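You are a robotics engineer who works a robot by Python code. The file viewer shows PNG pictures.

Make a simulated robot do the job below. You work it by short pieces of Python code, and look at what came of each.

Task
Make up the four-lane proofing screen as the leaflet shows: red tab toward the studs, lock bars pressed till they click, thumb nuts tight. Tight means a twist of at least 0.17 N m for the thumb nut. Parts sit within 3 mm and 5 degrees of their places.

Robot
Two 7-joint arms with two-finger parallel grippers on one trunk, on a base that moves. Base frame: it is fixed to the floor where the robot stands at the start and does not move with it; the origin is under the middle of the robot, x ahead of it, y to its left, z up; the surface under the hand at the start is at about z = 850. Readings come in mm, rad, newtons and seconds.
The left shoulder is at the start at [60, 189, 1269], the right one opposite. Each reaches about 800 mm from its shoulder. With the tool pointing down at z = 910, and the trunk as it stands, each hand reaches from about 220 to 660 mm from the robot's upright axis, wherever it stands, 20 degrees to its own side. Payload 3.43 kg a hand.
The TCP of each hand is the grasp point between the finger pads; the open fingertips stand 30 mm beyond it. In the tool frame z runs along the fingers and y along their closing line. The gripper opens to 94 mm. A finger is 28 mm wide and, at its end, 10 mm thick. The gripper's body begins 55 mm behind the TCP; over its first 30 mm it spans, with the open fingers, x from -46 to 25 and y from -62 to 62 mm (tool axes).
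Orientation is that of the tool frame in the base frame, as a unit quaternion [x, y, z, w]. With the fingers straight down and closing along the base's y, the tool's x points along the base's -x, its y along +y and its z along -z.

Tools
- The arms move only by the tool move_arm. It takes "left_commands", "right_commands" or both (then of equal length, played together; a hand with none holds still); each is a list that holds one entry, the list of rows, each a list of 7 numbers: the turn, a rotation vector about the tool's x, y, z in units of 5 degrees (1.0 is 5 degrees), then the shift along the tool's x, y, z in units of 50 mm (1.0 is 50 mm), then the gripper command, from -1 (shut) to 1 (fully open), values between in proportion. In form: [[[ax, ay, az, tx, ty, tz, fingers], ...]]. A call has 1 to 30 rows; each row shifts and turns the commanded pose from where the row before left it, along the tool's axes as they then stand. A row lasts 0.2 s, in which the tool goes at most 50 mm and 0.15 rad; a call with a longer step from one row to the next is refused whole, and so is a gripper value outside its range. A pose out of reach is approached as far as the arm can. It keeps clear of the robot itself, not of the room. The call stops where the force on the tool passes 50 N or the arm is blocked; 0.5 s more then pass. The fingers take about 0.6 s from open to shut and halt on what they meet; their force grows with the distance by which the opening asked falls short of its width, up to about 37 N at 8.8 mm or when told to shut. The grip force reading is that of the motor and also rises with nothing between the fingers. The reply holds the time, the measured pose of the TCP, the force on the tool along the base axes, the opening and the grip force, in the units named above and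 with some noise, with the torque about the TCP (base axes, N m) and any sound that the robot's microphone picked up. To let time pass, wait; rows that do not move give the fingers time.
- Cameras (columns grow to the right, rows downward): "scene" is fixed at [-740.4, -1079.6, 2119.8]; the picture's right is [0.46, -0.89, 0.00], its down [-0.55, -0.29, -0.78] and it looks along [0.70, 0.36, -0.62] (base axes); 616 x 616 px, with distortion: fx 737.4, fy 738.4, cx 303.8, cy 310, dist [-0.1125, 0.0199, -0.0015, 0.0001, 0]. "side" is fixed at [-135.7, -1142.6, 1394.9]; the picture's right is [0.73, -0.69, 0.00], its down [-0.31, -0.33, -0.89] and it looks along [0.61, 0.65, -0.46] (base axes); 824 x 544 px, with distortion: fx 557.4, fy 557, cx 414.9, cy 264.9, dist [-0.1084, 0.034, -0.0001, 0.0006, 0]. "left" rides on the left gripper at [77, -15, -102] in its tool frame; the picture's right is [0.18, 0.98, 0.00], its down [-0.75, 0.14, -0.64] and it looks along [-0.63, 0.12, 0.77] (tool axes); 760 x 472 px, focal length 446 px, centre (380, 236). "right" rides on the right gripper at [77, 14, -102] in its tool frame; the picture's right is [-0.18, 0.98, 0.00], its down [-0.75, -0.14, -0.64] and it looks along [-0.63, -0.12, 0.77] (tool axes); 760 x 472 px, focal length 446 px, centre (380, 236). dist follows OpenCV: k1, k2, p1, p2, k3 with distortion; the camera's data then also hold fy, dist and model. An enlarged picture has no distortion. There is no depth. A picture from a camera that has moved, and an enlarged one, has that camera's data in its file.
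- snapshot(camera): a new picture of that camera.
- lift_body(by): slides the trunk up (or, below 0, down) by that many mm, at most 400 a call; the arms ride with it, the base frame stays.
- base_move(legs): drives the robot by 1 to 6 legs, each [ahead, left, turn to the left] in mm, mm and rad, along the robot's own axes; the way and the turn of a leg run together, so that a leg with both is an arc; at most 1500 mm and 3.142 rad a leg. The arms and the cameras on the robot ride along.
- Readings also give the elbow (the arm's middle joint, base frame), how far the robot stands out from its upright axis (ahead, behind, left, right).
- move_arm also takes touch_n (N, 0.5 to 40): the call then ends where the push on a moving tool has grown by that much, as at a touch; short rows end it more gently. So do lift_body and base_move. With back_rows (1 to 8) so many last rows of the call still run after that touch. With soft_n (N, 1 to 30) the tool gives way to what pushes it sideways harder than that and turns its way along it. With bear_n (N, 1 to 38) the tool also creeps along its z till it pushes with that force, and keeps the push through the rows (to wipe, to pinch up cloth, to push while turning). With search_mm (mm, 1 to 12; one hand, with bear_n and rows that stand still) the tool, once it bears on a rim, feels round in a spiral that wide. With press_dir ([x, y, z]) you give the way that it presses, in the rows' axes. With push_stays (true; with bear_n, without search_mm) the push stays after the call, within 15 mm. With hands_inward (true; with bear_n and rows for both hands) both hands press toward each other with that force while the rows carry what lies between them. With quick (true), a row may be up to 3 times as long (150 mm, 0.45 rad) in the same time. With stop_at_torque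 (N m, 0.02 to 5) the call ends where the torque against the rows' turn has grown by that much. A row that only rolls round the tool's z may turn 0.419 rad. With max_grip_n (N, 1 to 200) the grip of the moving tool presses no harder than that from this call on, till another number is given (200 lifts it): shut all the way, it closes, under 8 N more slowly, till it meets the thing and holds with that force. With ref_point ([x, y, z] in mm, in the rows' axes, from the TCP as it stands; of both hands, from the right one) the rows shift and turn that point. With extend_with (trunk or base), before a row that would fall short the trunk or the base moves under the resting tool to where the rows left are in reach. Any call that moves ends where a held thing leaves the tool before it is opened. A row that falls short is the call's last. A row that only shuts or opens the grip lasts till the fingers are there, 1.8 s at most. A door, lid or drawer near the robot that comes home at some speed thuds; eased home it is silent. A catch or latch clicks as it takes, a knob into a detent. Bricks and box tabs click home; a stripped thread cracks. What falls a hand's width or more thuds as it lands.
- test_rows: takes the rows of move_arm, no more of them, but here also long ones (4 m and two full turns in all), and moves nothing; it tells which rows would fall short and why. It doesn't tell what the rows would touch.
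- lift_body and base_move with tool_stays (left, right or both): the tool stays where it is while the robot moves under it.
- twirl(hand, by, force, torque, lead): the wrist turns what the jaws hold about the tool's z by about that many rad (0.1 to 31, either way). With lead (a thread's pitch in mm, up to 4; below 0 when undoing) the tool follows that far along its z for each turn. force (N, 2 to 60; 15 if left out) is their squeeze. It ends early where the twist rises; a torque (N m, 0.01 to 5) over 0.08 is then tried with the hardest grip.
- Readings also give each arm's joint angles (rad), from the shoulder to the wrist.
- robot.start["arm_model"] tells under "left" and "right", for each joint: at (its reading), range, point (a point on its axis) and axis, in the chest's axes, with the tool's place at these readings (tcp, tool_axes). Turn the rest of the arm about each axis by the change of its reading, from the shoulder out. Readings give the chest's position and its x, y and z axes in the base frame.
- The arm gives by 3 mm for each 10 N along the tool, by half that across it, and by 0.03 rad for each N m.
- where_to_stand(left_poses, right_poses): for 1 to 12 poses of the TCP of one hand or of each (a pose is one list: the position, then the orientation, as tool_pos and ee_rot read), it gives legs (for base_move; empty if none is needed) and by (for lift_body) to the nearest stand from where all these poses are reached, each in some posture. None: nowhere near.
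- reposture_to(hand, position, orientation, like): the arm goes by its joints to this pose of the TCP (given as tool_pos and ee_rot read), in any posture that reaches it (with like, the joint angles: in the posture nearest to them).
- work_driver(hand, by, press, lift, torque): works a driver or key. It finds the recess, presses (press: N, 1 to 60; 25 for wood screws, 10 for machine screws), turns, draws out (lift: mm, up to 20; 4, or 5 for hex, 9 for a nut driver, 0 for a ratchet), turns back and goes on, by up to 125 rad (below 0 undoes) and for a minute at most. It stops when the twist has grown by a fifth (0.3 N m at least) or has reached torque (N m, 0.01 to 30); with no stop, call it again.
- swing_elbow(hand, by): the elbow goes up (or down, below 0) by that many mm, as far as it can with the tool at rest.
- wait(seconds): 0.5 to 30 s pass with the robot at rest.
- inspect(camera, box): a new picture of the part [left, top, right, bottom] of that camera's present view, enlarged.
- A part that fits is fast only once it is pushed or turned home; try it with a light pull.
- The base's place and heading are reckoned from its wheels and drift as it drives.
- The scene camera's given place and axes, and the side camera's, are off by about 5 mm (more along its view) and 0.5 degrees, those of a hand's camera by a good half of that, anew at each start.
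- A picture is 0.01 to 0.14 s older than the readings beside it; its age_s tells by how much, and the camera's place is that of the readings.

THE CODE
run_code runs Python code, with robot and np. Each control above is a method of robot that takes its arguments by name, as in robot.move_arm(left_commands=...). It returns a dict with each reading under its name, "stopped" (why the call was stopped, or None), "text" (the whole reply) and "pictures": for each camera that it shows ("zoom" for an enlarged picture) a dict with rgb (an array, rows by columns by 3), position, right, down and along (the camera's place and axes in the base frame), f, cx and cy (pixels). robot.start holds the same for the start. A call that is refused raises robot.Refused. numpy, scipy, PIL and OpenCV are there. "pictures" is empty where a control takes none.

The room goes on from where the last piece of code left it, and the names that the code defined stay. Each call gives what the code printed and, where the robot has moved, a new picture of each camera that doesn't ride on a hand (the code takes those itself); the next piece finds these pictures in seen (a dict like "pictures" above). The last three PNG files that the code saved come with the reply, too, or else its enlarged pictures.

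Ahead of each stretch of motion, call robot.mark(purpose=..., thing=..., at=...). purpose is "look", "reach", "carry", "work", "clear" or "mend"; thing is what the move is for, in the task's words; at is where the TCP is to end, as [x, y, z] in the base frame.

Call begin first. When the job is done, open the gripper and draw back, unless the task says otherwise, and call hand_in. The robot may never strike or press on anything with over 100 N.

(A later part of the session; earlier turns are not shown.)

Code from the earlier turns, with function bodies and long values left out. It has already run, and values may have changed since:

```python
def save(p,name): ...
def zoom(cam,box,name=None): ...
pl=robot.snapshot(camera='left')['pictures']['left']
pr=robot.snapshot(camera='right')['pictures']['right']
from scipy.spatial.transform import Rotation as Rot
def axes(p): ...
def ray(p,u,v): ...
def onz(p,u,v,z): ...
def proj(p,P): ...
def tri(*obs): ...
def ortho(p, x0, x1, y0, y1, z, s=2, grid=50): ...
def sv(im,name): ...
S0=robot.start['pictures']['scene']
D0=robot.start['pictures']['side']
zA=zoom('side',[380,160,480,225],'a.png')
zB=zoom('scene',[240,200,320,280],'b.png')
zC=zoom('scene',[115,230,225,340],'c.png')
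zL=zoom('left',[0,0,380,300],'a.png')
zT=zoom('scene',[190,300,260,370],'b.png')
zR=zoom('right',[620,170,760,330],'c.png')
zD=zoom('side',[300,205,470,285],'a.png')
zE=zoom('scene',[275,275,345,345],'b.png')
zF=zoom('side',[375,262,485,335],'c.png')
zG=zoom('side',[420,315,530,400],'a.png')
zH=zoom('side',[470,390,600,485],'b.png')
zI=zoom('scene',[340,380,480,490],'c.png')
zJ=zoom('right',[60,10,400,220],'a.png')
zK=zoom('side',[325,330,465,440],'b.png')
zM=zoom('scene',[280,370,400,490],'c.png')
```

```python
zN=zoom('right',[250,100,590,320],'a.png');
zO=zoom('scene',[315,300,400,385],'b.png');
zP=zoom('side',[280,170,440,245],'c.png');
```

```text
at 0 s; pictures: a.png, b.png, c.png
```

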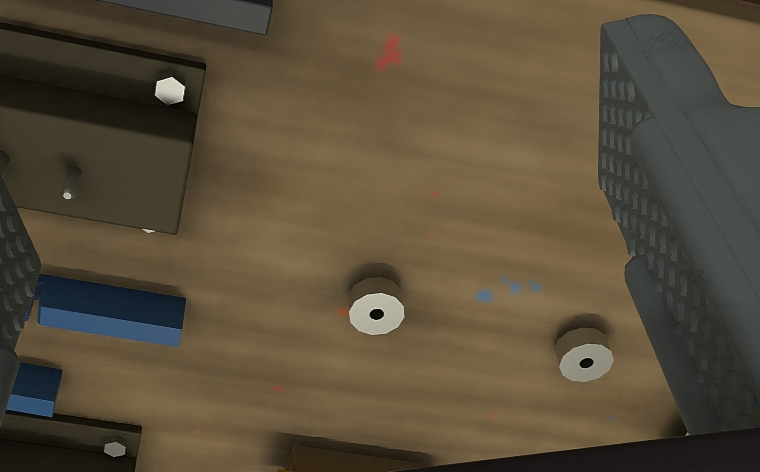

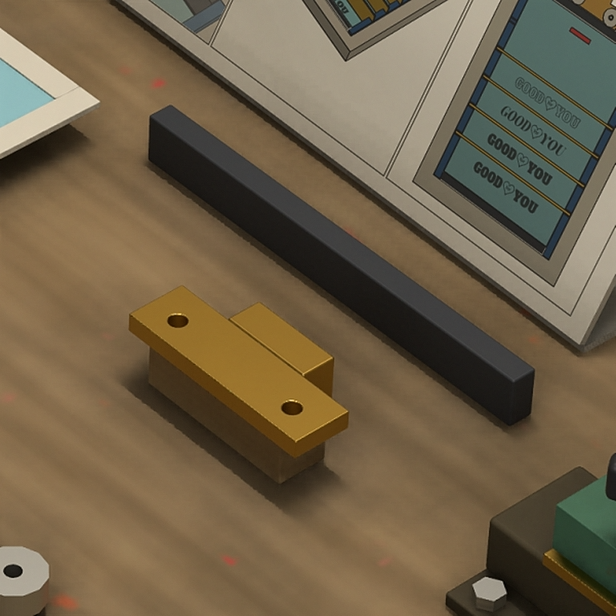

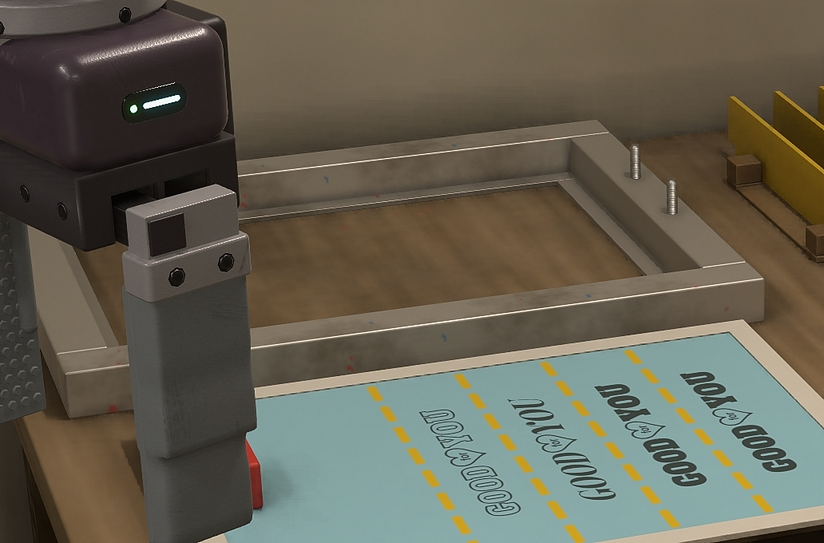

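```python
from scipy.optimize import least_squares
CAL={k:np.zeros(6) for k in ('scene','side','left','right')}
def fix(p,cam,c=None):
    c=CAL[cam] if c is None else c
    M=axes(p); q=dict(p); q['position']=np.array(p['position'])+M.T@c[:3]
    M2=Rot.from_rotvec(np.radians(c[3:])).as_matrix()@M
    q['right'],q['down'],q['along']=M2; return q
for p in (zB,zC,zT,zE,zI,zM,zO,S0): p['cam']='scene'
for p in (zA,zD,zF,zG,zH,zK,zP,D0): p['cam']='side'
for p in (zL,pl): p['cam']='left'
for p in (zR,zJ,zN,pr): p['cam']='right'
OBS={
'F_FLt':[(zC,81,229),(zL,509,287)],
'F_FRt':[(zC,350,470),(zL,28,29),(zP,65,374)],
'F_FRb':[(zC,353,506),(zL,55,16),(zP,70,419)],
'F_FLb':[(zC,85,262),(zL,511,269)],
'F_iFL':[(zC,143,231),(zL,456,296)],
'F_iFR':[(zC,362,428),(zL,76,99),(zP,108,347)],
'T_c':[(zC,32,256),(zL,561,264)],
'T_red':[(zC,529,346),(zL,122,268)],
'S_FR':[(zT,432,533),(zR,432,47),(zD,121,415)],
'S_BR':[(zE,473,344),(zD,775,307)],
'S_iFR':[(zT,439,494),(zR,446,89),(zD,140,397)],
'S_iBR':[(zE,419,340),(zD,740,298)],
'tab_t':[(zT,333,273),(zR,677,226),(zD,142,270)],
'nut1':[(zF,121,143.5),(zN,586.5,363),(zR,41,292.5)],
'nut2':[(zF,219,340.5),(zN,376.5,314),(zM,188.5,46),(zO,13,570.5)],
'bh1':[(zF,585.5,122),(zO,177.5,320.5)],
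'bh2':[(zF,681,229.5),(zO,291.5,407.5)],
'bc1':[(zF,527,106),(zO,129,316)],
'bc2':[(zF,613,92),(zO,182,286)],
'bc3':[(zF,755,246),(zO,348,411)],
'bc4':[(zF,665,263),(zO,296,443)],
'bn1':[(zF,705,123),(zO,260,303)],
'bn2':[(zF,768,190),(zO,333,357)],
'bolt1':[(zK,313,110),(zM,190.5,261),(zJ,586,297.5),(zN,170,91)],
'bolt2':[(zK,444,369),(zM,393,440),(zJ,191.5,220)],
'bolt3':[(zG,510,80),(zM,523,59),(zN,115,449.5),(zI,185,72)],
'pin':[(zK,428,51),(zM,287.5,213),(zJ,479,406.5),(zN,67.5,195.5)],
'K1_a':[(zK,158,60),(zM,71,254),(zJ,691,209)],
'K1_b':[(zK,189,54),(zM,90,244),(zJ,687,238)],
'K1_c':[(zK,358,433),(zM,378,507),(zJ,72,111)],
'K1_d':[(zK,321,442),(zM,359,519),(zJ,66,77)],
'T_K1':[(zK,324,501),(zM,359,549),(zJ,99,56)],
'B1_a':[(zG,143,76),(zM,339,111),(zN,182,322),(zI,28,117)],
'B1_b':[(zG,181,68),(zM,357,101),(zN,179,347),(zI,43,108)],
'B1_c':[(zH,363,317),(zI,446,436)],
'B1_d':[(zH,322,328),(zI,430,448)],
'T_B1':[(zH,316,396),(zI,428,474)],
'B2_a':[(zG,427,137),(zM,508,117),(zI,172,122),(zN,54,397)],
'B2_b':[(zG,465,130),(zM,526,107),(zI,188,113),(zN,53,416)],
'B2_c':[(zH,675,430),(zI,592,452)],
'B2_d':[(zH,632,441),(zI,577,464)],
'T_B2':[(zH,621,510),(zI,574,490)],
'T_red2':[(zF,292,407),(zN,342,312),(zM,226,68),(zO,66,602)],
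'T_red3':[(zF,537,404),(zN,278,389),(zM,341,39),(zO,229,561)],
'D1_l':[(zA,346,112),(zB,80,169)],
'D2_l':[(zA,418,103),(zB,135,146)],
'D3_l':[(zA,490,95),(zB,189,124)],
'D4_l':[(zA,560,87),(zB,242,102)],
'D1_rb':[(zA,580,383),(zB,406,448)],
'blk':[(zA,481,338),(zB,306,411)],
'K2_a':[(zO,149,116),(zD,808,319),(zE,534,360)],
}
TH=np.radians(-23.0)
def uv(P):
    P=np.array(P,float); c,s=np.cos(TH),np.sin(TH); Q=P.copy(); Q[...,0]=c*P[...,0]+s*P[...,1]; Q[...,1]=-s*P[...,0]+c*P[...,1]; return Q
def xy(P):
    P=np.array(P,float); c,s=np.cos(TH),np.sin(TH); Q=P.copy(); Q[...,0]=c*P[...,0]-s*P[...,1]; Q[...,1]=s*P[...,0]+c*P[...,1]; return Q
def BA(OBS):
    names=list(OBS); cams=list(CAL)
    X0=np.array([tri(*OBS[n])[0] for n in names])
    sig={'scene':[4,4,7,.4,.4,.4],'side':[4,4,7,.4,.4,.4],'left':[2,2,3,.2,.2,.2],'right':[2,2,3,.2,.2,.2]}
    def res(x):
        C={k:x[6*i:6*i+6] for i,k in enumerate(cams)}; zt=x[24]; X=x[25:].reshape(-1,3); r=[]; cache={}
        for n,P in zip(names,X):
            for p,u,v in OBS[n]:
                if id(p) not in cache: cache[id(p)]=fix(p,p['cam'],C[p['cam']])
                r+=list((proj(cache[id(p)],P)[0]-[u,v])/1.0)
            if n.startswith('T_') or n in('F_FRb','F_FLb'): r.append((P[2]-zt)/0.5)
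        for k in cams: r+=list(C[k]/sig[k])
        r.append((zt-850)/1.)
        return np.array(r)
    s=least_squares(res,np.r_[np.zeros(24),850,X0.ravel()],loss='soft_l1')
    return s,names,cams
s,names,cams=BA(OBS)
for i,k in enumerate(cams): CAL[k]=s.x[6*i:6*i+6]; print(k,CAL[k])
print('zt',s.x[24],'rms',np.sqrt(np.mean(s.fun**2)))
PT=dict(zip(names,s.x[25:].reshape(-1,3)))
for n in names: print(n,PT[n],uv(PT[n]),[np.round(np.linalg.norm(proj(fix(p,p['cam']),PT[n])[0]-[u,v]),1).item() for p,u,v in OBS[n]])
```

```text
scene [-1.09  1.33  4.44 -0.16 -0.09  0.05]
side [ 3.35 -1.31 -2.78 -0.12  0.22 -0.01]
left [ 0.37  0.62  3.2   0.01 -0.07  0.16]
right [-0.61 -1.76 -0.91 -0.03  0.16 -0.02]
zt 850.253688780329 rms 0.6459378018451623
F_FLt [590.91 189.68 871.9 ] [469.82 405.49 871.9 ] [0.1, 0.1]
F_FRt [485.87 -56.18 873.41] [469.2  138.13 873.41] [1.4, 0.4, 0.7]
F_FRb [485.41 -56.24 850.62] [468.8  137.9  850.62] [1.2, 0.4, 0.1]
F_FLb [590.57 189.89 850.49] [469.43 405.55 850.49] [1.2, 1.8]
F_iFL [602.71 157.76 873.64] [493.16 380.72 873.64] [0.1, 0.1]
F_iFR [517.26 -42.46 873.48] [492.74 163.02 873.48] [0.9, 0.1, 1.0]
T_c [581.99 219.72 850.1 ] [449.87 429.65 850.1 ] [0.6, 0.7]
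T_red [638.05 -59.15 849.98] [610.44 194.86 849.98] [0.8, 0.4]
S_FR [ 409.06 -299.64  868.02] [ 493.62 -115.99  868.02] [0.3, 0.5, 0.5]
S_BR [ 682.57 -417.86  868.66] [ 791.58 -117.94  868.66] [0.1, 0.1]
S_iFR [ 423.59 -293.44  869.13] [ 504.57 -104.6   869.13] [0.7, 2.1, 0.5]
S_iBR [ 674.9  -403.1   870.34] [ 778.75 -107.35  870.34] [0.5, 0.8]
tab_t [ 473.   -227.68  889.99] [524.36 -24.77 889.99] [0.5, 0.4, 0.2]
nut1 [ 490.62 -409.52  865.87] [ 611.63 -185.27  865.87] [0.1, 0.1, 0.0]
nut2 [ 442.18 -501.96  866.12] [ 603.16 -289.28  866.12] [0.4, 0.2, 0.4, 0.6]
bh1 [ 572.64 -501.71  878.16] [ 723.15 -238.08  878.16] [0.0, 0.0]
bh2 [ 549.44 -556.47  877.79] [ 723.2  -297.55  877.79] [0.2, 0.2]
bc1 [ 567.09 -485.5   878.49] [ 711.71 -225.32  878.49] [0.7, 1.2]
bc2 [ 590.49 -495.01  877.98] [ 736.97 -224.93  877.98] [0.2, 0.2]
bc3 [ 556.78 -574.65  877.79] [ 737.06 -311.42  877.79] [0.3, 0.4]
bc4 [ 533.17 -565.69  878.45] [ 711.81 -312.39  878.45] [0.4, 0.7]
bn1 [ 594.96 -523.72  878.17] [ 752.29 -249.62  878.17] [0.2, 0.3]
bn2 [ 580.08 -558.61  878.15] [ 752.23 -287.55  878.15] [0.2, 0.3]
bolt1 [ 320.95 -564.14  860.67] [ 515.86 -393.89  860.67] [1.8, 0.9, 0.5, 0.3]
bolt2 [ 266.93 -689.36  861.43] [ 515.07 -530.26  861.43] [0.8, 1.1, 0.3]
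bolt3 [ 514.09 -647.01  860.45] [ 726.03 -394.71  860.45] [0.4, 0.2, 0.5, 0.2]
pin [ 337.5  -603.9   896.22] [ 546.64 -424.02  896.22] [0.4, 0.2, 0.3, 0.1]
K1_a [ 290.89 -518.75  871.63] [ 470.45 -363.85  871.63] [0.3, 0.4, 0.3]
K1_b [ 301.12 -522.41  870.76] [ 481.3  -363.23  870.76] [0.6, 1.0, 0.7]
K1_c [ 224.11 -701.24  871.52] [ 480.29 -557.93  871.52] [0.7, 2.0, 0.0]
K1_d [ 214.49 -696.92  871.55] [ 469.75 -557.71  871.55] [0.3, 1.8, 0.5]
T_K1 [ 214.55 -697.19  850.22] [ 469.91 -557.94  850.22] [0.4, 1.4, 0.4]
B1_a [ 430.15 -587.65  871.22] [ 625.57 -372.86  871.22] [0.4, 0.9, 6.5, 0.2]
B1_b [ 440.56 -592.    871.24] [ 636.85 -372.79  871.24] [0.2, 0.1, 0.4, 0.2]
B1_c [ 323.23 -866.22  870.51] [ 636.   -671.07  870.51] [0.2, 0.4]
B1_d [ 314.33 -861.23  869.49] [ 625.85 -669.94  869.49] [0.5, 2.2]
T_B1 [ 312.77 -862.79  850.26] [ 625.02 -672.    850.26] [0.1, 0.3]
B2_a [ 463.75 -659.67  871.29] [ 684.63 -426.03  871.29] [1.0, 0.2, 0.5, 3.9]
B2_b [ 474.11 -664.22  871.02] [ 695.96 -426.17  871.02] [0.4, 0.4, 0.8, 0.5]
B2_c [ 347.99 -933.51  868.9 ] [ 685.07 -723.33  868.9 ] [0.1, 0.2]
B2_d [ 336.61 -929.35  870.6 ] [ 672.98 -723.94  870.6 ] [0.4, 1.0]
T_B2 [ 335.98 -930.15  850.32] [ 672.71 -724.93  850.32] [0.5, 1.7]
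T_red2 [ 451.59 -517.98  850.32] [ 618.08 -300.35  850.32] [0.7, 0.9, 0.2, 1.0]
T_red3 [ 496.39 -558.31  850.08] [ 675.07 -319.97  850.08] [0.1, 1.1, 1.0, 0.3]
D1_l [967.5   -2.03 888.2 ] [891.38 376.17 888.2 ] [0.4, 0.5]
D2_l [992.77 -13.44 888.73] [919.1  375.53 888.73] [0.1, 0.1]
D3_l [1018.72  -24.4   888.57] [947.27 375.59 888.57] [0.2, 0.2]
D4_l [1044.21  -35.31  888.61] [974.99 375.51 888.61] [0.2, 0.2]
D1_rb [ 883.07 -199.44  862.03] [890.79 161.46 862.03] [0.1, 0.1]
blk [ 883.15 -154.46  865.3 ] [873.3 202.9 865.3] [0.4, 0.5]
K2_a [ 681.45 -438.97  870.72] [ 798.8  -137.81  870.72] [0.5, 0.4, 0.8]
at 0 s; pictures: none, as the robot has not moved
```

```python
def Z(p,u,v,z): return uv(onz(fix(p,p['cam']),u,v,z))
def T(*o): 
    X,e=tri(*[(fix(p,p['cam']),u,v) for p,u,v in o]); return uv(X),e
def onu(p,a,b,U):
    o,d=ray(fix(p,p['cam']),a,b); o=uv(o);d=uv(d); return o+d*(U-o[0])/d[0]
def onv(p,a,b,V):
    o,d=ray(fix(p,p['cam']),a,b); o=uv(o);d=uv(d); return o+d*(V-o[1])/d[1]
print('frame BR bot',Z(zA,397,474,850.2),'top',onv(zA,397,405,138))
print('frame BL top',onv(zA,128,151,405.5),'inner BL',onv(zA,86,179,380.7),'inner BR',onv(zA,298,387,163))
print('ledge',onv(zA,89,245,380.7),Z(zA,66,250,852),Z(zA,64,255,850.2))
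print('stud base',Z(zA,191,243,873.5),Z(zA,251,300,873.5))
print('stud top',onu(zA,190,190,805.5),onu(zA,249,248,805.5))
print('screen',Z(zT,21,165,868.5),Z(zT,432,533,868.5),Z(zE,473,344,868.5),Z(zD,603,135,868.5),Z(zA,364,471,868.5))
print('tab base',Z(zT,262,273,868.5),Z(zT,333,334,868.5),Z(zT,341,329,868.5))
print('tab top',Z(zT,259,222,891),Z(zT,270,217,891),Z(zT,337,272,891),Z(zT,327,279,891))
print('lines',[Z(zD,a,b,868.5) for a,b in ((251,199),(335,187),(416,176),(494,164),(354,359),(447,344),(537,329),(625,315))])
print('slots',[onu(zI,a,b,625.3) for a,b in ((109,198),(163,242),(218,288),(275,336),(334,383))])
print('K2',Z(zO,149,116,871),Z(zO,169,105,871),Z(zO,535,370,871),Z(zO,514,383,871),Z(zO,510,427,850.2))
print('div',[onu(zB,a,b,890) for a,b in ((76,172),(402,393),(402,448),(386,438),(386,453))])
print('div',[onu(zA,a,b,890) for a,b in ((341,116),(341,178),(352,196),(577,308),(577,383),(563,374),(563,392))])
print('leaflet',T((zA,559,487),(zB,440,569)),T((S0,339,180),(D0,505,112)),T((S0,448,244),(D0,614,158)),Z(zO,583,348,851))
print('wall',Z(S0,65,503,0),Z(S0,160,452,0),Z(D0,0,437,0),Z(D0,290,412,0),Z(zB,305,80,850),Z(zA,686,130,850))
print('sample sign',T((S0,409,331),(D0,536,257)),T((S0,451,361),(D0,586,295)))
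print('sign',T((S0,260,511),(D0,119,399)))
print('bracket',onu(zO,296,456,711.8),onu(zO,149,383,714),onu(zF,765,278,752.2),Z(zF,654,337,850.2),Z(zF,730,323,850.2),Z(zO,149,383,850.2),Z(zO,280,482,850.2))
print('nut',Z(zF,169,346,866),Z(zF,270,340,866),Z(zF,205,341,866),Z(zF,233,341,866))
```

```text
frame BR bot [817.64 136.75 850.2 ] top [817.91 138.   872.93]
frame BL top [818.3  405.5  873.02] inner BL [794.3  380.7  873.09] inner BR [794.11 163.   873.1 ]
ledge [794.86 380.7  848.35] [782.44 368.63 852.  ] [781.68 368.71 850.2 ]
stud base [806.62 302.22 873.5 ] [806.75 241.96 873.5 ]
stud top [805.5  299.32 893.5 ] [805.5  240.11 892.37]
screen [493.84 101.13 868.5 ] [ 493.35 -116.38  868.5 ] [ 791.67 -117.68  868.5 ] [792.59 100.17 868.5 ] [792.58 100.89 868.5 ]
tab base [521.71  11.1  868.5 ] [521.97 -25.81 868.5 ] [525.13 -25.43 868.5 ]
tab top [520.43   8.07 891.  ] [524.3    7.93 891.  ] [525.05 -25.91 891.  ] [520.91 -26.69 891.  ]
lines [array([600.75,  83.32, 868.5 ]), array([643.55,  83.22, 868.5 ]), array([685.41,  82.42, 868.5 ]), array([727.04,  83.38, 868.5 ]), array([ 599.27, -101.14,  868.5 ]), array([ 641.61, -101.42,  868.5 ]), array([ 683.64, -101.24,  868.5 ]), array([ 725.39, -101.7 ,  868.5 ])]
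slots [array([ 625.3 , -438.86,  860.56]), array([ 625.3 , -480.83,  860.62]), array([ 625.3 , -522.42,  859.83]), array([ 625.3 , -564.29,  858.81]), array([ 625.3 , -606.11,  859.63])]
K2 [ 798.32 -137.98  871.  ] [ 808.49 -137.8   871.  ] [ 808.54 -332.05  871.  ] [ 797.95 -332.28  871.  ] [ 797.98 -332.32  850.2 ]
div [array([890.  , 377.64, 886.49]), array([890.  , 162.78, 887.67]), array([890.  , 163.12, 861.6 ]), array([890.  , 173.19, 861.07]), array([890.  , 173.3 , 853.87])]
div [array([890.  , 377.28, 886.55]), array([890.  , 377.05, 863.32]), array([890.  , 365.85, 860.08]), array([890.  , 163.82, 886.88]), array([890.  , 162.12, 861.81]), array([890.  , 173.5 , 860.82]), array([890.  , 173.11, 854.71])]
leaflet (array([855.65,  96.98, 855.45]), [0.29, 0.29]) (array([ 996.93,   85.99, 1119.57]), [2.92, 2.92]) (array([ 990.2 , -329.78, 1119.63]), [0.8, 0.8]) [ 847.51 -319.28  851.  ]
wall [100.57 474.95   0.  ] [488.97 467.73   0.  ] [-594.18  701.26    0.  ] [426.04 501.26   0.  ] [1046.5   425.16  850.  ] [1047.92  421.08  850.  ]
sample sign (array([ 799.65, -397.77,  985.44]), [0.41, 0.41]) (array([ 801.05, -533.31,  984.22]), [2.73, 2.73])
sign (array([ 190.1 , -617.31, 1035.13]), [0.51, 0.51])
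bracket [ 711.8  -312.51  872.29] [ 714.   -234.18  851.1 ] [ 752.2  -288.64  852.61] [ 715.01 -301.57  850.2 ] [ 735.94 -302.11  850.2 ] [ 714.69 -233.44  850.2 ] [ 715.56 -301.68  850.2 ]
nut [ 590.78 -287.36  866.  ] [ 614.89 -293.33  866.  ] [ 599.8  -288.22  866.  ] [ 606.23 -290.61  866.  ]
at 0 s; pictures: none, as the robot has not moved
```

```python
zQ=zoom('scene',[0,470,220,616],'a.png'); zQ['cam']='scene'
zS=zoom('side',[40,380,340,544],'b.png'); zS['cam']='side'
ims=[np.hstack([ortho(fix(c,c['cam']),-100,450,-300,300,z,s=0.8) for c in (S0,D0)]) for z in (200,250,300)]
sv(np.vstack(ims),'c.png')
```

```text
at 0 s; pictures: a.png, b.png, c.png
```

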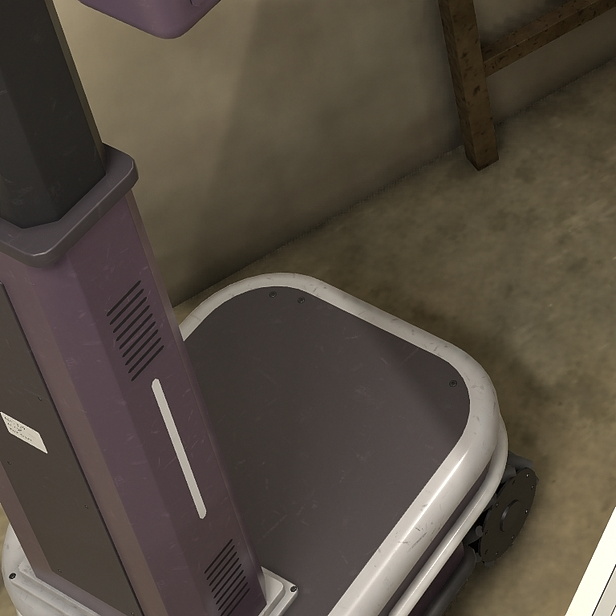

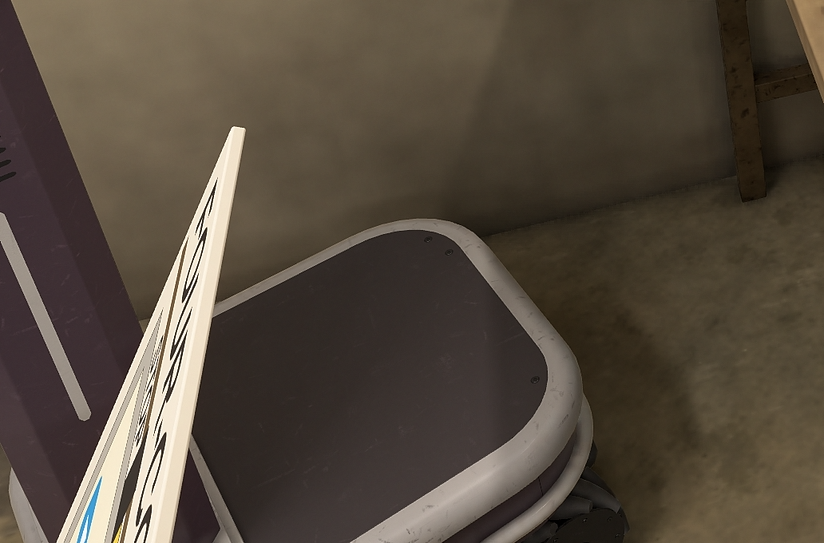

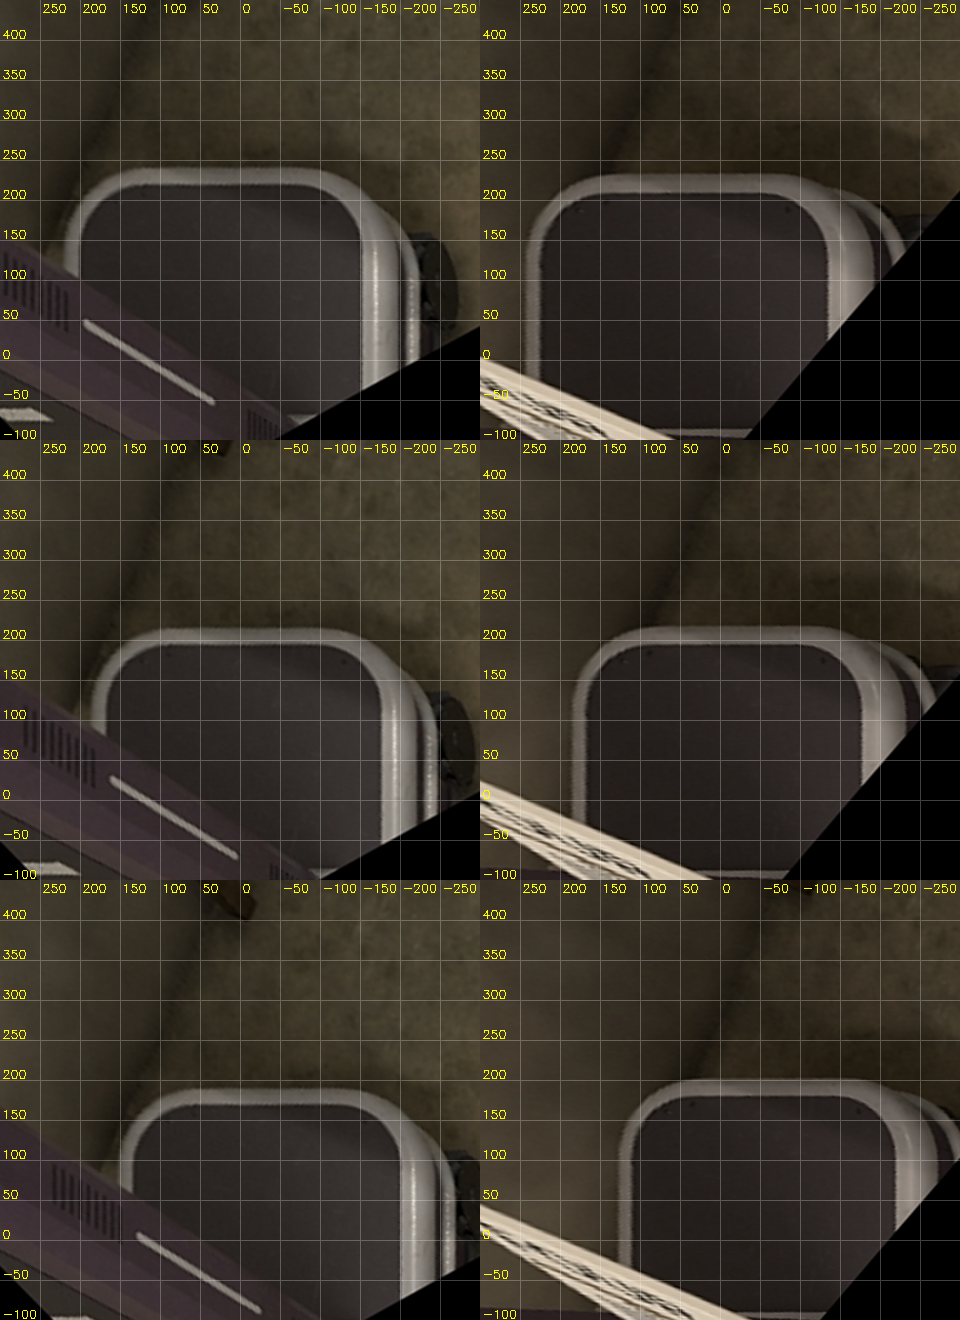

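```python
from scipy.spatial.transform import Slerp
ST=robot.start
print(ST['right_tool_pos'],repr(ST['right_ee_rot']),list(ST['right_ee_rot']))
def pose(h): return np.array(ST[h+'_tool_pos'],float),Rot.from_quat(ST[h+'_ee_rot'])
def Rdown(camdir,pitch=0.,roll=0.):
    # tool down; tool x (camera side) toward table-frame direction camdir (deg); then turned about tool y / tool x
    a=np.radians(camdir)+TH; x=np.array([np.cos(a),np.sin(a),0]); z=np.array([0,0,-1.]); 
    return Rot.from_matrix(np.array([x,np.cross(z,x),z]).T)*Rot.from_rotvec(np.radians([roll,pitch,0]))
def G(w): return float(np.clip(w/47.-1,-1,1))
GR={'left':1.0,'right':1.0}
def curve(P,blend=60,n=60):
    P=[np.array(p,float) for p in P]; out=[P[0]]
    for i in range(1,len(P)-1):
        a,b,c=P[i-1],P[i],P[i+1]; la,lc=np.linalg.norm(b-a),np.linalg.norm(c-b)
        bl=blend[i-1] if hasattr(blend,'__len__') else blend
        s=b+(a-b)/la*min(bl,la*(.5 if i>1 else .9)); e=b+(c-b)/lc*min(bl,lc*(.5 if i<len(P)-2 else .9))
        out+=list(np.linspace(out[-1],s,n)[1:]); out+=[(1-t)**2*s+2*t*(1-t)*b+t*t*e for t in np.linspace(0,1,n)[1:]]
    out+=list(np.linspace(out[-1],P[-1],n)[1:]); out=np.array(out)
    L=np.r_[0,np.cumsum(np.linalg.norm(np.diff(out,axis=0),axis=1)+1e-9)]
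    t=np.linspace(0,L[-1],600); return np.stack([np.interp(t,L,out[:,k]) for k in range(3)],1),L[-1]
def torows(ps,Rs,gs):
    rows=[]
    for i in range(1,len(ps)):
        rows.append([float(x) for x in np.r_[np.degrees((Rs[i-1].inv()*Rs[i]).as_rotvec())/5,Rs[i-1].inv().apply(ps[i]-ps[i-1])/50,gs[i]]])
    return rows
def plan(h,pts,R1=None,g=None,v=42,w=0.135,blend=60,rs=(0,1),gsp=(0,.7),spin=None,N=None,start=None):
    # pts: table-frame waypoints; spin: sign of the turn about the vertical when it is near half a turn or more
    p0,R0=start or pose(h); R1=R0 if R1 is None else R1; g0=GR[h]; g1=g0 if g is None else g
    C,L=curve([p0]+[xy(p) for p in pts],blend); s=np.linspace(0,1,len(C))
    D=R1*R0.inv(); q=D.as_quat(); yaw=2*np.arctan2(q[2],q[3]); yaw=(yaw+np.pi)%(2*np.pi)-np.pi
    if spin and yaw*spin<0: yaw+=2*np.pi*np.sign(spin)
    sw=(D*Rot.from_rotvec([0,0,-yaw])).as_rotvec()
    f=np.clip((s-rs[0])/(rs[1]-rs[0]),0,1); ang=np.hypot(yaw,np.linalg.norm(sw))
    cost=np.r_[0,np.cumsum(np.maximum(L*np.diff(s)/v,ang*np.diff(f)/w)+1e-9)]
    n=N or max(1,int(np.ceil(cost[-1]+(1.6 if cost[-1]>1 else 0))))
    k=np.arange(n); sp=np.minimum(1,np.minimum(k+1,n-k)*0.4); cc=np.r_[0,np.cumsum(sp)]/sp.sum()*cost[-1]
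    si=np.interp(cc,cost,s); ps=np.stack([np.interp(si,s,C[:,j]) for j in range(3)],1); fi=np.interp(si,s,f)
    Rs=[Rot.from_rotvec(sw*x)*Rot.from_rotvec([0,0,yaw*x])*R0 for x in fi]
    gs=g0+(g1-g0)*np.clip((si-gsp[0])/(gsp[1]-gsp[0]),0,1)
    return torows(ps,Rs,gs)
def camdir(R): x=uv(R.apply([1,0,0])); return np.degrees(np.arctan2(x[1],x[0]))%360
def rep(h='right'):
    p,R=pose(h); print(h,'uvz',uv(p),'cam %.2f'%camdir(R),'lean',np.degrees(uv(R.apply([0,0,1]))[:2]),'F',uv(ST[h+'_wrist_force']),'Tq',uv(ST[h+'_torque']),'w',ST[h+'_width'],'gf',ST[h+'_gripper_force'],'stop',ST['stopped'],'t',ST['clock'])
    ex=[l for l in ST['text'].split('\n') if not l.startswith(('left_','right_','clock','trunk','robot x','stands','chest'))]
    print('   ',' | '.join(ex))
def run(right=None,left=None,**kw):
    global ST
    n=len(right or left)
    for i in range(0,n,30):
        a={}
        if right: a['right_commands']=[right[i:i+30]]
        if left: a['left_commands']=[left[i:i+30]]
        ST=robot.move_arm(**a,**kw)
        if right: GR['right']=right[i:i+30][-1][6]
        if left: GR['left']=left[i:i+30][-1][6]
        if ST['stopped']: break
    if right: rep('right')
    if left: rep('left')
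AM=robot.start['arm_model']
def FK(h,q):
    m=AM[h]; R=np.eye(3);t=np.zeros(3);pts=[]
    for i in range(7):
        p=np.array(m['point'][i]);a=np.array(m['axis'][i]); pts.append(R@p+t)
        Ri=Rot.from_rotvec(a/np.linalg.norm(a)*(q[i]-m['at'][i])).as_matrix(); t=R@(p-Ri@p)+t; R=R@Ri
    off=np.array([0,0,1268.])
    return R@np.array(m['tcp'])+t+off,Rot.from_matrix(R@np.array(m['tool_axes']).T),np.array(pts)+off
# observer / parking pose of the left hand, judged from stand B
SB=xy([302,61,0])
def handcam(h,p,R):
    sg=1 if h=='left' else -1
    return dict(position=p+R.apply([77,-14.5*sg,-102]),right=R.apply([.184*sg,.983,0]),down=R.apply([-.754,.1416*sg,-.641]),along=R.apply([-.630,.118*sg,.7675]),f=445.7,cx=380,cy=236)
FC=xy([[469,138,873],[469,405,873],[818,405,873],[818,138,873]])
for q in ([-.3,-.2,-.2,2.05,0,.85,2.8],[-.3,-.2,-.2,2.05,0,.85,-2.8],[-.3,-.25,-.2,2.15,0,.85,-2.8],[-.3,-.25,-.2,2.15,0,.85,2.8]):
    p,R,pts=FK('left',q); print(q,uv(p+SB),uv(pts[3]+SB),uv(handcam('left',p+SB,R)['position']),proj(handcam('left',p+SB,R),FC).round().tolist())
rows=plan('right',[[523,-8.5,990],[523,-8.5,945]],Rdown(90),G(30),rs=(0,.9))
print(len(rows),robot.test_rows(right_commands=[rows])['text'])
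```

```text
[238.8, -500.1, 1083.6] [0.0, 1.0, 0.0, -0.002] [0.0, 1.0, 0.0, -0.002]
[-0.3, -0.2, -0.2, 2.05, 0, 0.85, 2.8] [ 613.44  292.58 1432.89] [ 220.25  252.63 1583.57] [ 615.48  280.65 1560.94] [[518.0, 304.0], [344.0, 304.0], [338.0, 79.0], [516.0, 70.0]]
[-0.3, -0.2, -0.2, 2.05, 0, 0.85, -2.8] [ 613.45  292.54 1432.9 ] [ 220.25  252.63 1583.57] [ 602.52  331.14 1555.1 ] [[308.0, 318.0], [140.0, 238.0], [266.0, 23.0], [416.0, 128.0]]
[-0.3, -0.25, -0.2, 2.15, 0, 0.85, -2.8] [ 589.87  290.13 1409.84] [ 204.65  251.04 1580.08] [ 585.03  329.35 1532.24] [[323.0, 291.0], [153.0, 205.0], [283.0, -20.0], [437.0, 95.0]]
[-0.3, -0.25, -0.2, 2.15, 0, 0.85, 2.8] [ 589.86  290.17 1409.84] [ 204.65  251.04 1580.08] [ 598.26  278.89 1537.69] [[516.0, 272.0], [338.0, 274.0], [329.0, 37.0], [517.0, 26.0]]
18 every row is in reach
at 0 s; pictures: scene, side
```

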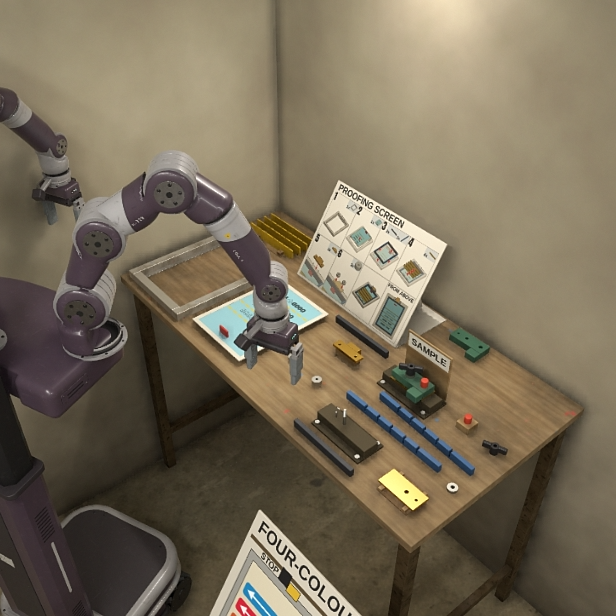

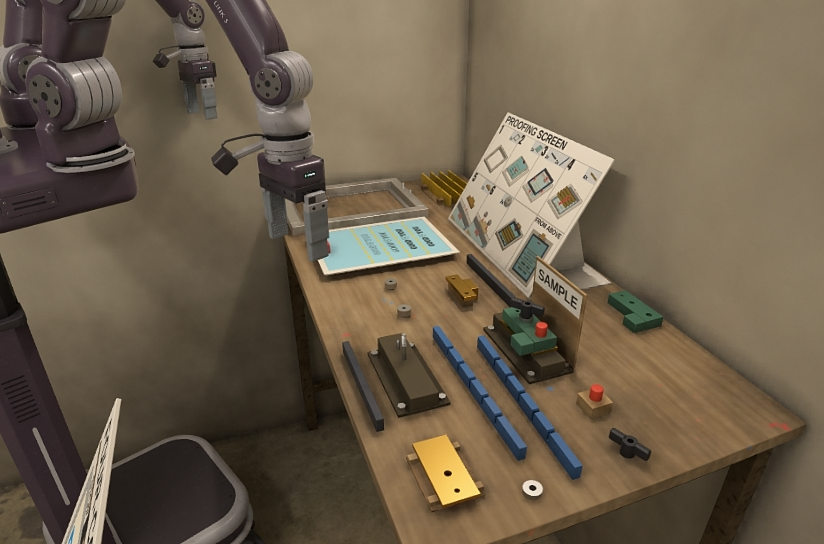

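```python
for q in ([-.3,-.25,-.22,2.15,0.15,.85,2.7],[-.3,-.25,-.22,2.15,-0.15,.85,2.85],[-.36,-.25,-.22,2.15,0.1,.85,2.8],[-.36,-.25,-.22,2.15,-0.1,.85,2.85]):
    p,R,pts=FK('left',q); print(q,uv(p+SB),uv(handcam('left',p+SB,R)['position']),proj(handcam('left',p+SB,R),FC).round().tolist())
```

```text
[-0.3, -0.25, -0.22, 2.15, 0.15, 0.85, 2.7] [ 592.56  267.3  1418.57] [ 596.11  267.07 1547.14] [[472.0, 281.0], [298.0, 296.0], [273.0, 64.0], [453.0, 47.0]]
[-0.3, -0.25, -0.22, 2.15, -0.15, 0.85, 2.85] [ 587.89  313.12 1418.53] [ 595.41  286.51 1544.14] [[580.0, 280.0], [395.0, 273.0], [395.0, 39.0], [591.0, 25.0]]
[-0.36, -0.25, -0.22, 2.15, 0.1, 0.85, 2.8] [ 592.09  256.27 1417.61] [ 596.77  257.19 1546.14] [[460.0, 279.0], [286.0, 293.0], [264.0, 58.0], [445.0, 45.0]]
[-0.36, -0.25, -0.22, 2.15, -0.1, 0.85, 2.85] [ 590.81  287.02 1417.59] [ 596.58  266.29 1544.4 ] [[545.0, 276.0], [365.0, 281.0], [352.0, 50.0], [539.0, 29.0]]
at 0 s; pictures: none, as the robot has not moved
```

```python
pL,RL,_=FK('left',[-.3,-.25,-.22,2.17,0.16,.86,2.7])
rr=plan('right',[[523,-8.5,1000],[523,-8.5,945]],Rdown(90),G(30),rs=(0,.9),N=22)
rl=plan('left',[uv(pL)],RL,N=22,spin=1)
print(np.linalg.norm(np.array(rl)[:,:3],axis=1).max()*np.radians(5))
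t=robot.test_rows(right_commands=[rr],left_commands=[rl])['text']; print(t)
if 'every row' in t:
    robot.mark(purpose='reach',thing='screen (red tab)',at=xy([523,-8.5,945]).tolist())
    run(rr,rl); print(ST['text'])
    def snap(h,name=None):
        p=robot.snapshot(camera=h)['pictures'][h]; p['cam']=h
        if name: save(p,name)
        return p
    def zoom(cam,box,name=None):
        p=robot.inspect(camera=cam,box=[float(b) for b in box])['pictures']['zoom']; p['cam']=cam
        if name: save(p,name)
        return p
    r1=snap('right','a.png'); l1=snap('left','b.png'); P1=pose('right')
```

```text
0.12446724065276883
every row is in reach
right uvz [523.54  -8.51 948.4 ] cam 90.25 lean [0.13 0.19] F [-0.66  0.26 -0.4 ] Tq [-0.01 -0.01 -0.02] w 30.6 gf 0.0 stop None t 5.6
    left joints allow a turn about the tool's z of: [5.585, -0.175] | right joints allow a turn about the tool's z of: [1.047, -4.887]
left uvz [ 284.49  205.06 1411.7 ] cam 342.42 lean [32.26 -3.63] F [-0.5 -0.1 -0.7] Tq [ 0.   -0.01 -0.01] w 94.3 gf 0.2 stop None t 5.6
    left joints allow a turn about the tool's z of: [5.585, -0.175] | right joints allow a turn about the tool's z of: [1.047, -4.887]
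clock: 5.6
left_tool_pos: [342.0, 77.6, 1411.7]
left_ee_rot: [0.901, -0.316, 0.292, 0.052]
left_wrist_force: [-0.5, 0.1, -0.7]
left_torque: [0.0, -0.01, -0.01]
left_width: 94.3
left_gripper_force: 0.2
left_joint angles: [-0.298, -0.33, -0.098, 2.119, 0.157, 0.866, 2.7]
left_elbow: [-23.2, 211.7, 1578.8]
right_tool_pos: [478.6, -212.4, 948.4]
right_ee_rot: [0.833, 0.554, 0.002, 0.0]
right_wrist_force: [-0.5, 0.5, -0.4]
right_torque: [-0.01, -0.01, -0.02]
right_width: 30.6
right_gripper_force: 0.0
right_joint angles: [0.056, 0.838, 0.422, 1.484, 0.009, 0.393, 1.904]
right_elbow: [339.2, -203.7, 1391.6]
left joints allow a turn about the tool's z of: [5.585, -0.175]
right joints allow a turn about the tool's z of: [1.047, -4.887]
trunk travel left (down, up): [-841.0, 149.0]
robot x, y, heading: [-0.1, 3.5, -0.002]
stands out: [545.0, 230.0, 271.0, 261.0]
chest position: [1.3, 0.7, 1268.2]
chest axes: [[1.0, 0.0, -0.001], [0.0, 1.0, 0.0001], [0.001, -0.0001, 1.0]]
at 6 s; pictures: scene, side, a.png, b.png
```

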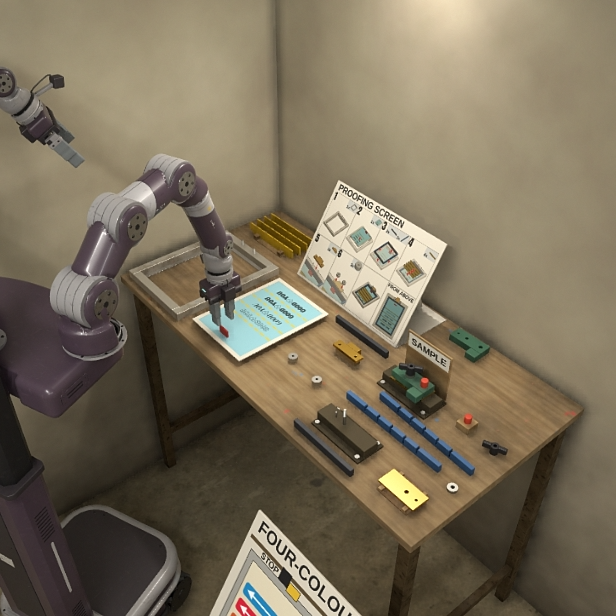

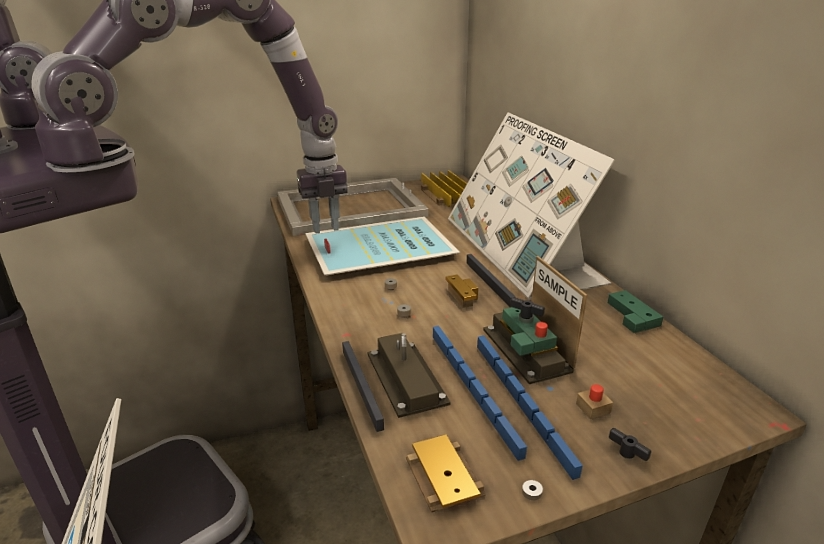

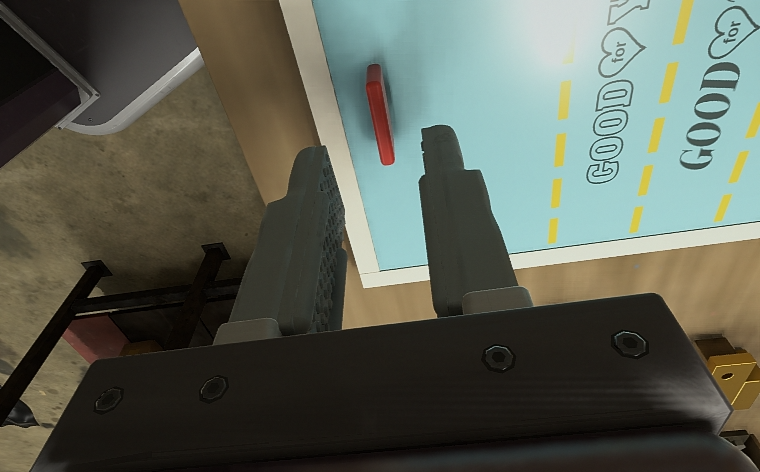

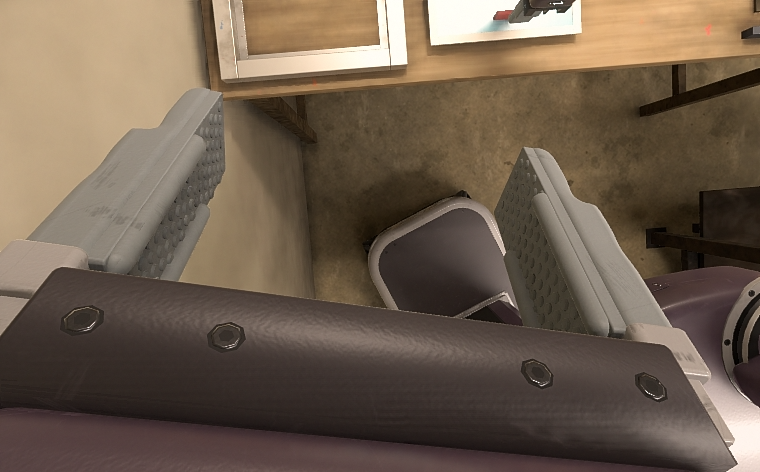

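```python
z1=zoom('right',[250,40,570,300],'a.png')
z2=zoom('side',[290,190,380,280],'b.png')
z3=zoom('scene',[185,280,270,365],'c.png')
r=robot.snapshot(camera='right'); print(r['text']); print(r.keys())
print(r1['position'],z1['position'],r['pictures']['right']['position'],r1['along'].tolist(),z1['along'].tolist())
```

```text
taken
dict_keys(['stopped', 'text', 'taken', 'pictures'])
[ 521.9 -146.2 1052.2] [ 521.9 -146.2 1052.2] [ 521.9 -146.2 1052.2] [-0.3508, -0.5334, -0.7697] [-0.3508, -0.5334, -0.7697]
at 6 s; pictures: a.png, b.png, c.png
```

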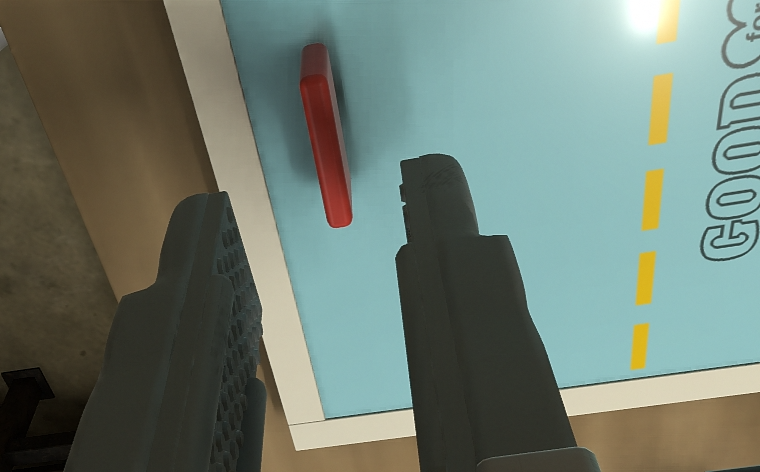

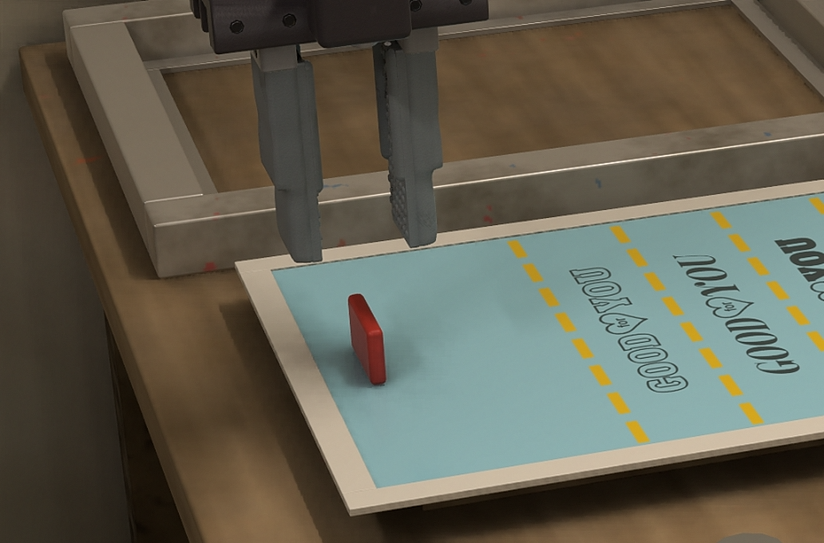

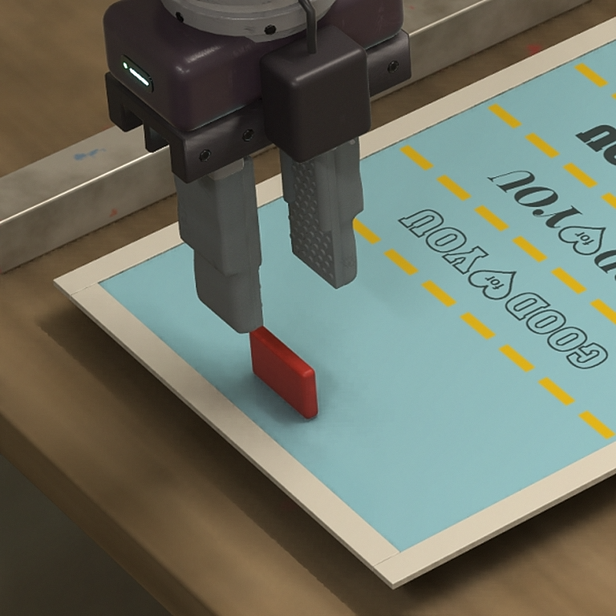

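```python
def totool(P,ps): return ps[1].inv().apply(xy(P)-ps[0])
for o in (((z2,322,260),(z3,263,328)),((z2,409,248),(z3,336,289))):
    X,e=T(*o); print(X,e,totool(X,P1))
def toolray(p,ps,a,b,z,fx=True):
    o,d=ray(fix(p,p['cam']) if fx else p,a,b); o=ps[1].inv().apply(o-ps[0]); d=ps[1].inv().apply(d); return o+d*(z-o[2])/d[2]
for fx in (False,True): print(toolray(z1,P1,226,192,30,fx),toolray(z1,P1,400,160,30,fx),toolray(z1,P1,262,310,30,fx))
P0=(np.array(robot.start['right_tool_pos']),Rot.from_quat(robot.start['right_ee_rot']))
print(toolray(zN,P0,602,24,30),toolray(zJ,P0,386,339,30),toolray(zN,P0,599,183,30),toolray(zN,P0,42,266,30))
print('tab',Z(z1,313,78,890.5),Z(z1,341,227,890.5),Z(z1,315,43,868.5), 'corner',Z(z1,296,451,868.5),Z(z1,325,419,868.5))
print(T((z2,374,333),(z3,311,373),(z1,341,224)),T((z2,356,296),(z1,313,80)))
z4=zoom('left',[190,0,430,110],'a.png'); z5=zoom('left',[410,0,610,110],'b.png'); z6=zoom('right',[640,300,760,440],'c.png')
```

```text
[506.16 -25.08 919.93] [0.62, 0.62] [-16.59 -17.52  28.37]
[538.15 -23.8  919.68] [0.06, 0.06] [-15.45  14.48  28.7 ]
[ 10.45 -16.9   30.  ] [10.92 15.36 30.  ] [-17.06 -16.7   30.  ]
[ 12.87 -17.42  30.  ] [13.3  14.73 30.  ] [-14.53 -17.28  30.  ]
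[11.98 48.1  30.  ] [ 12.04 -49.58  30.  ] [-16.53  48.1   30.  ] [-16.09 -49.28  30.  ]
tab [523.47  11.96 890.5 ] [523.17 -23.01 890.5 ] [523.54  11.51 868.5 ] corner [ 492.6 -115.8  868.5] [ 504.54 -103.26  868.5 ]
(array([523.58, -23.96, 888.42]), [0.5, 1.04, 0.64]) (array([523.59,  10.72, 888.43]), [0.38, 0.38])
at 6 s; pictures: a.png, b.png, c.png
```

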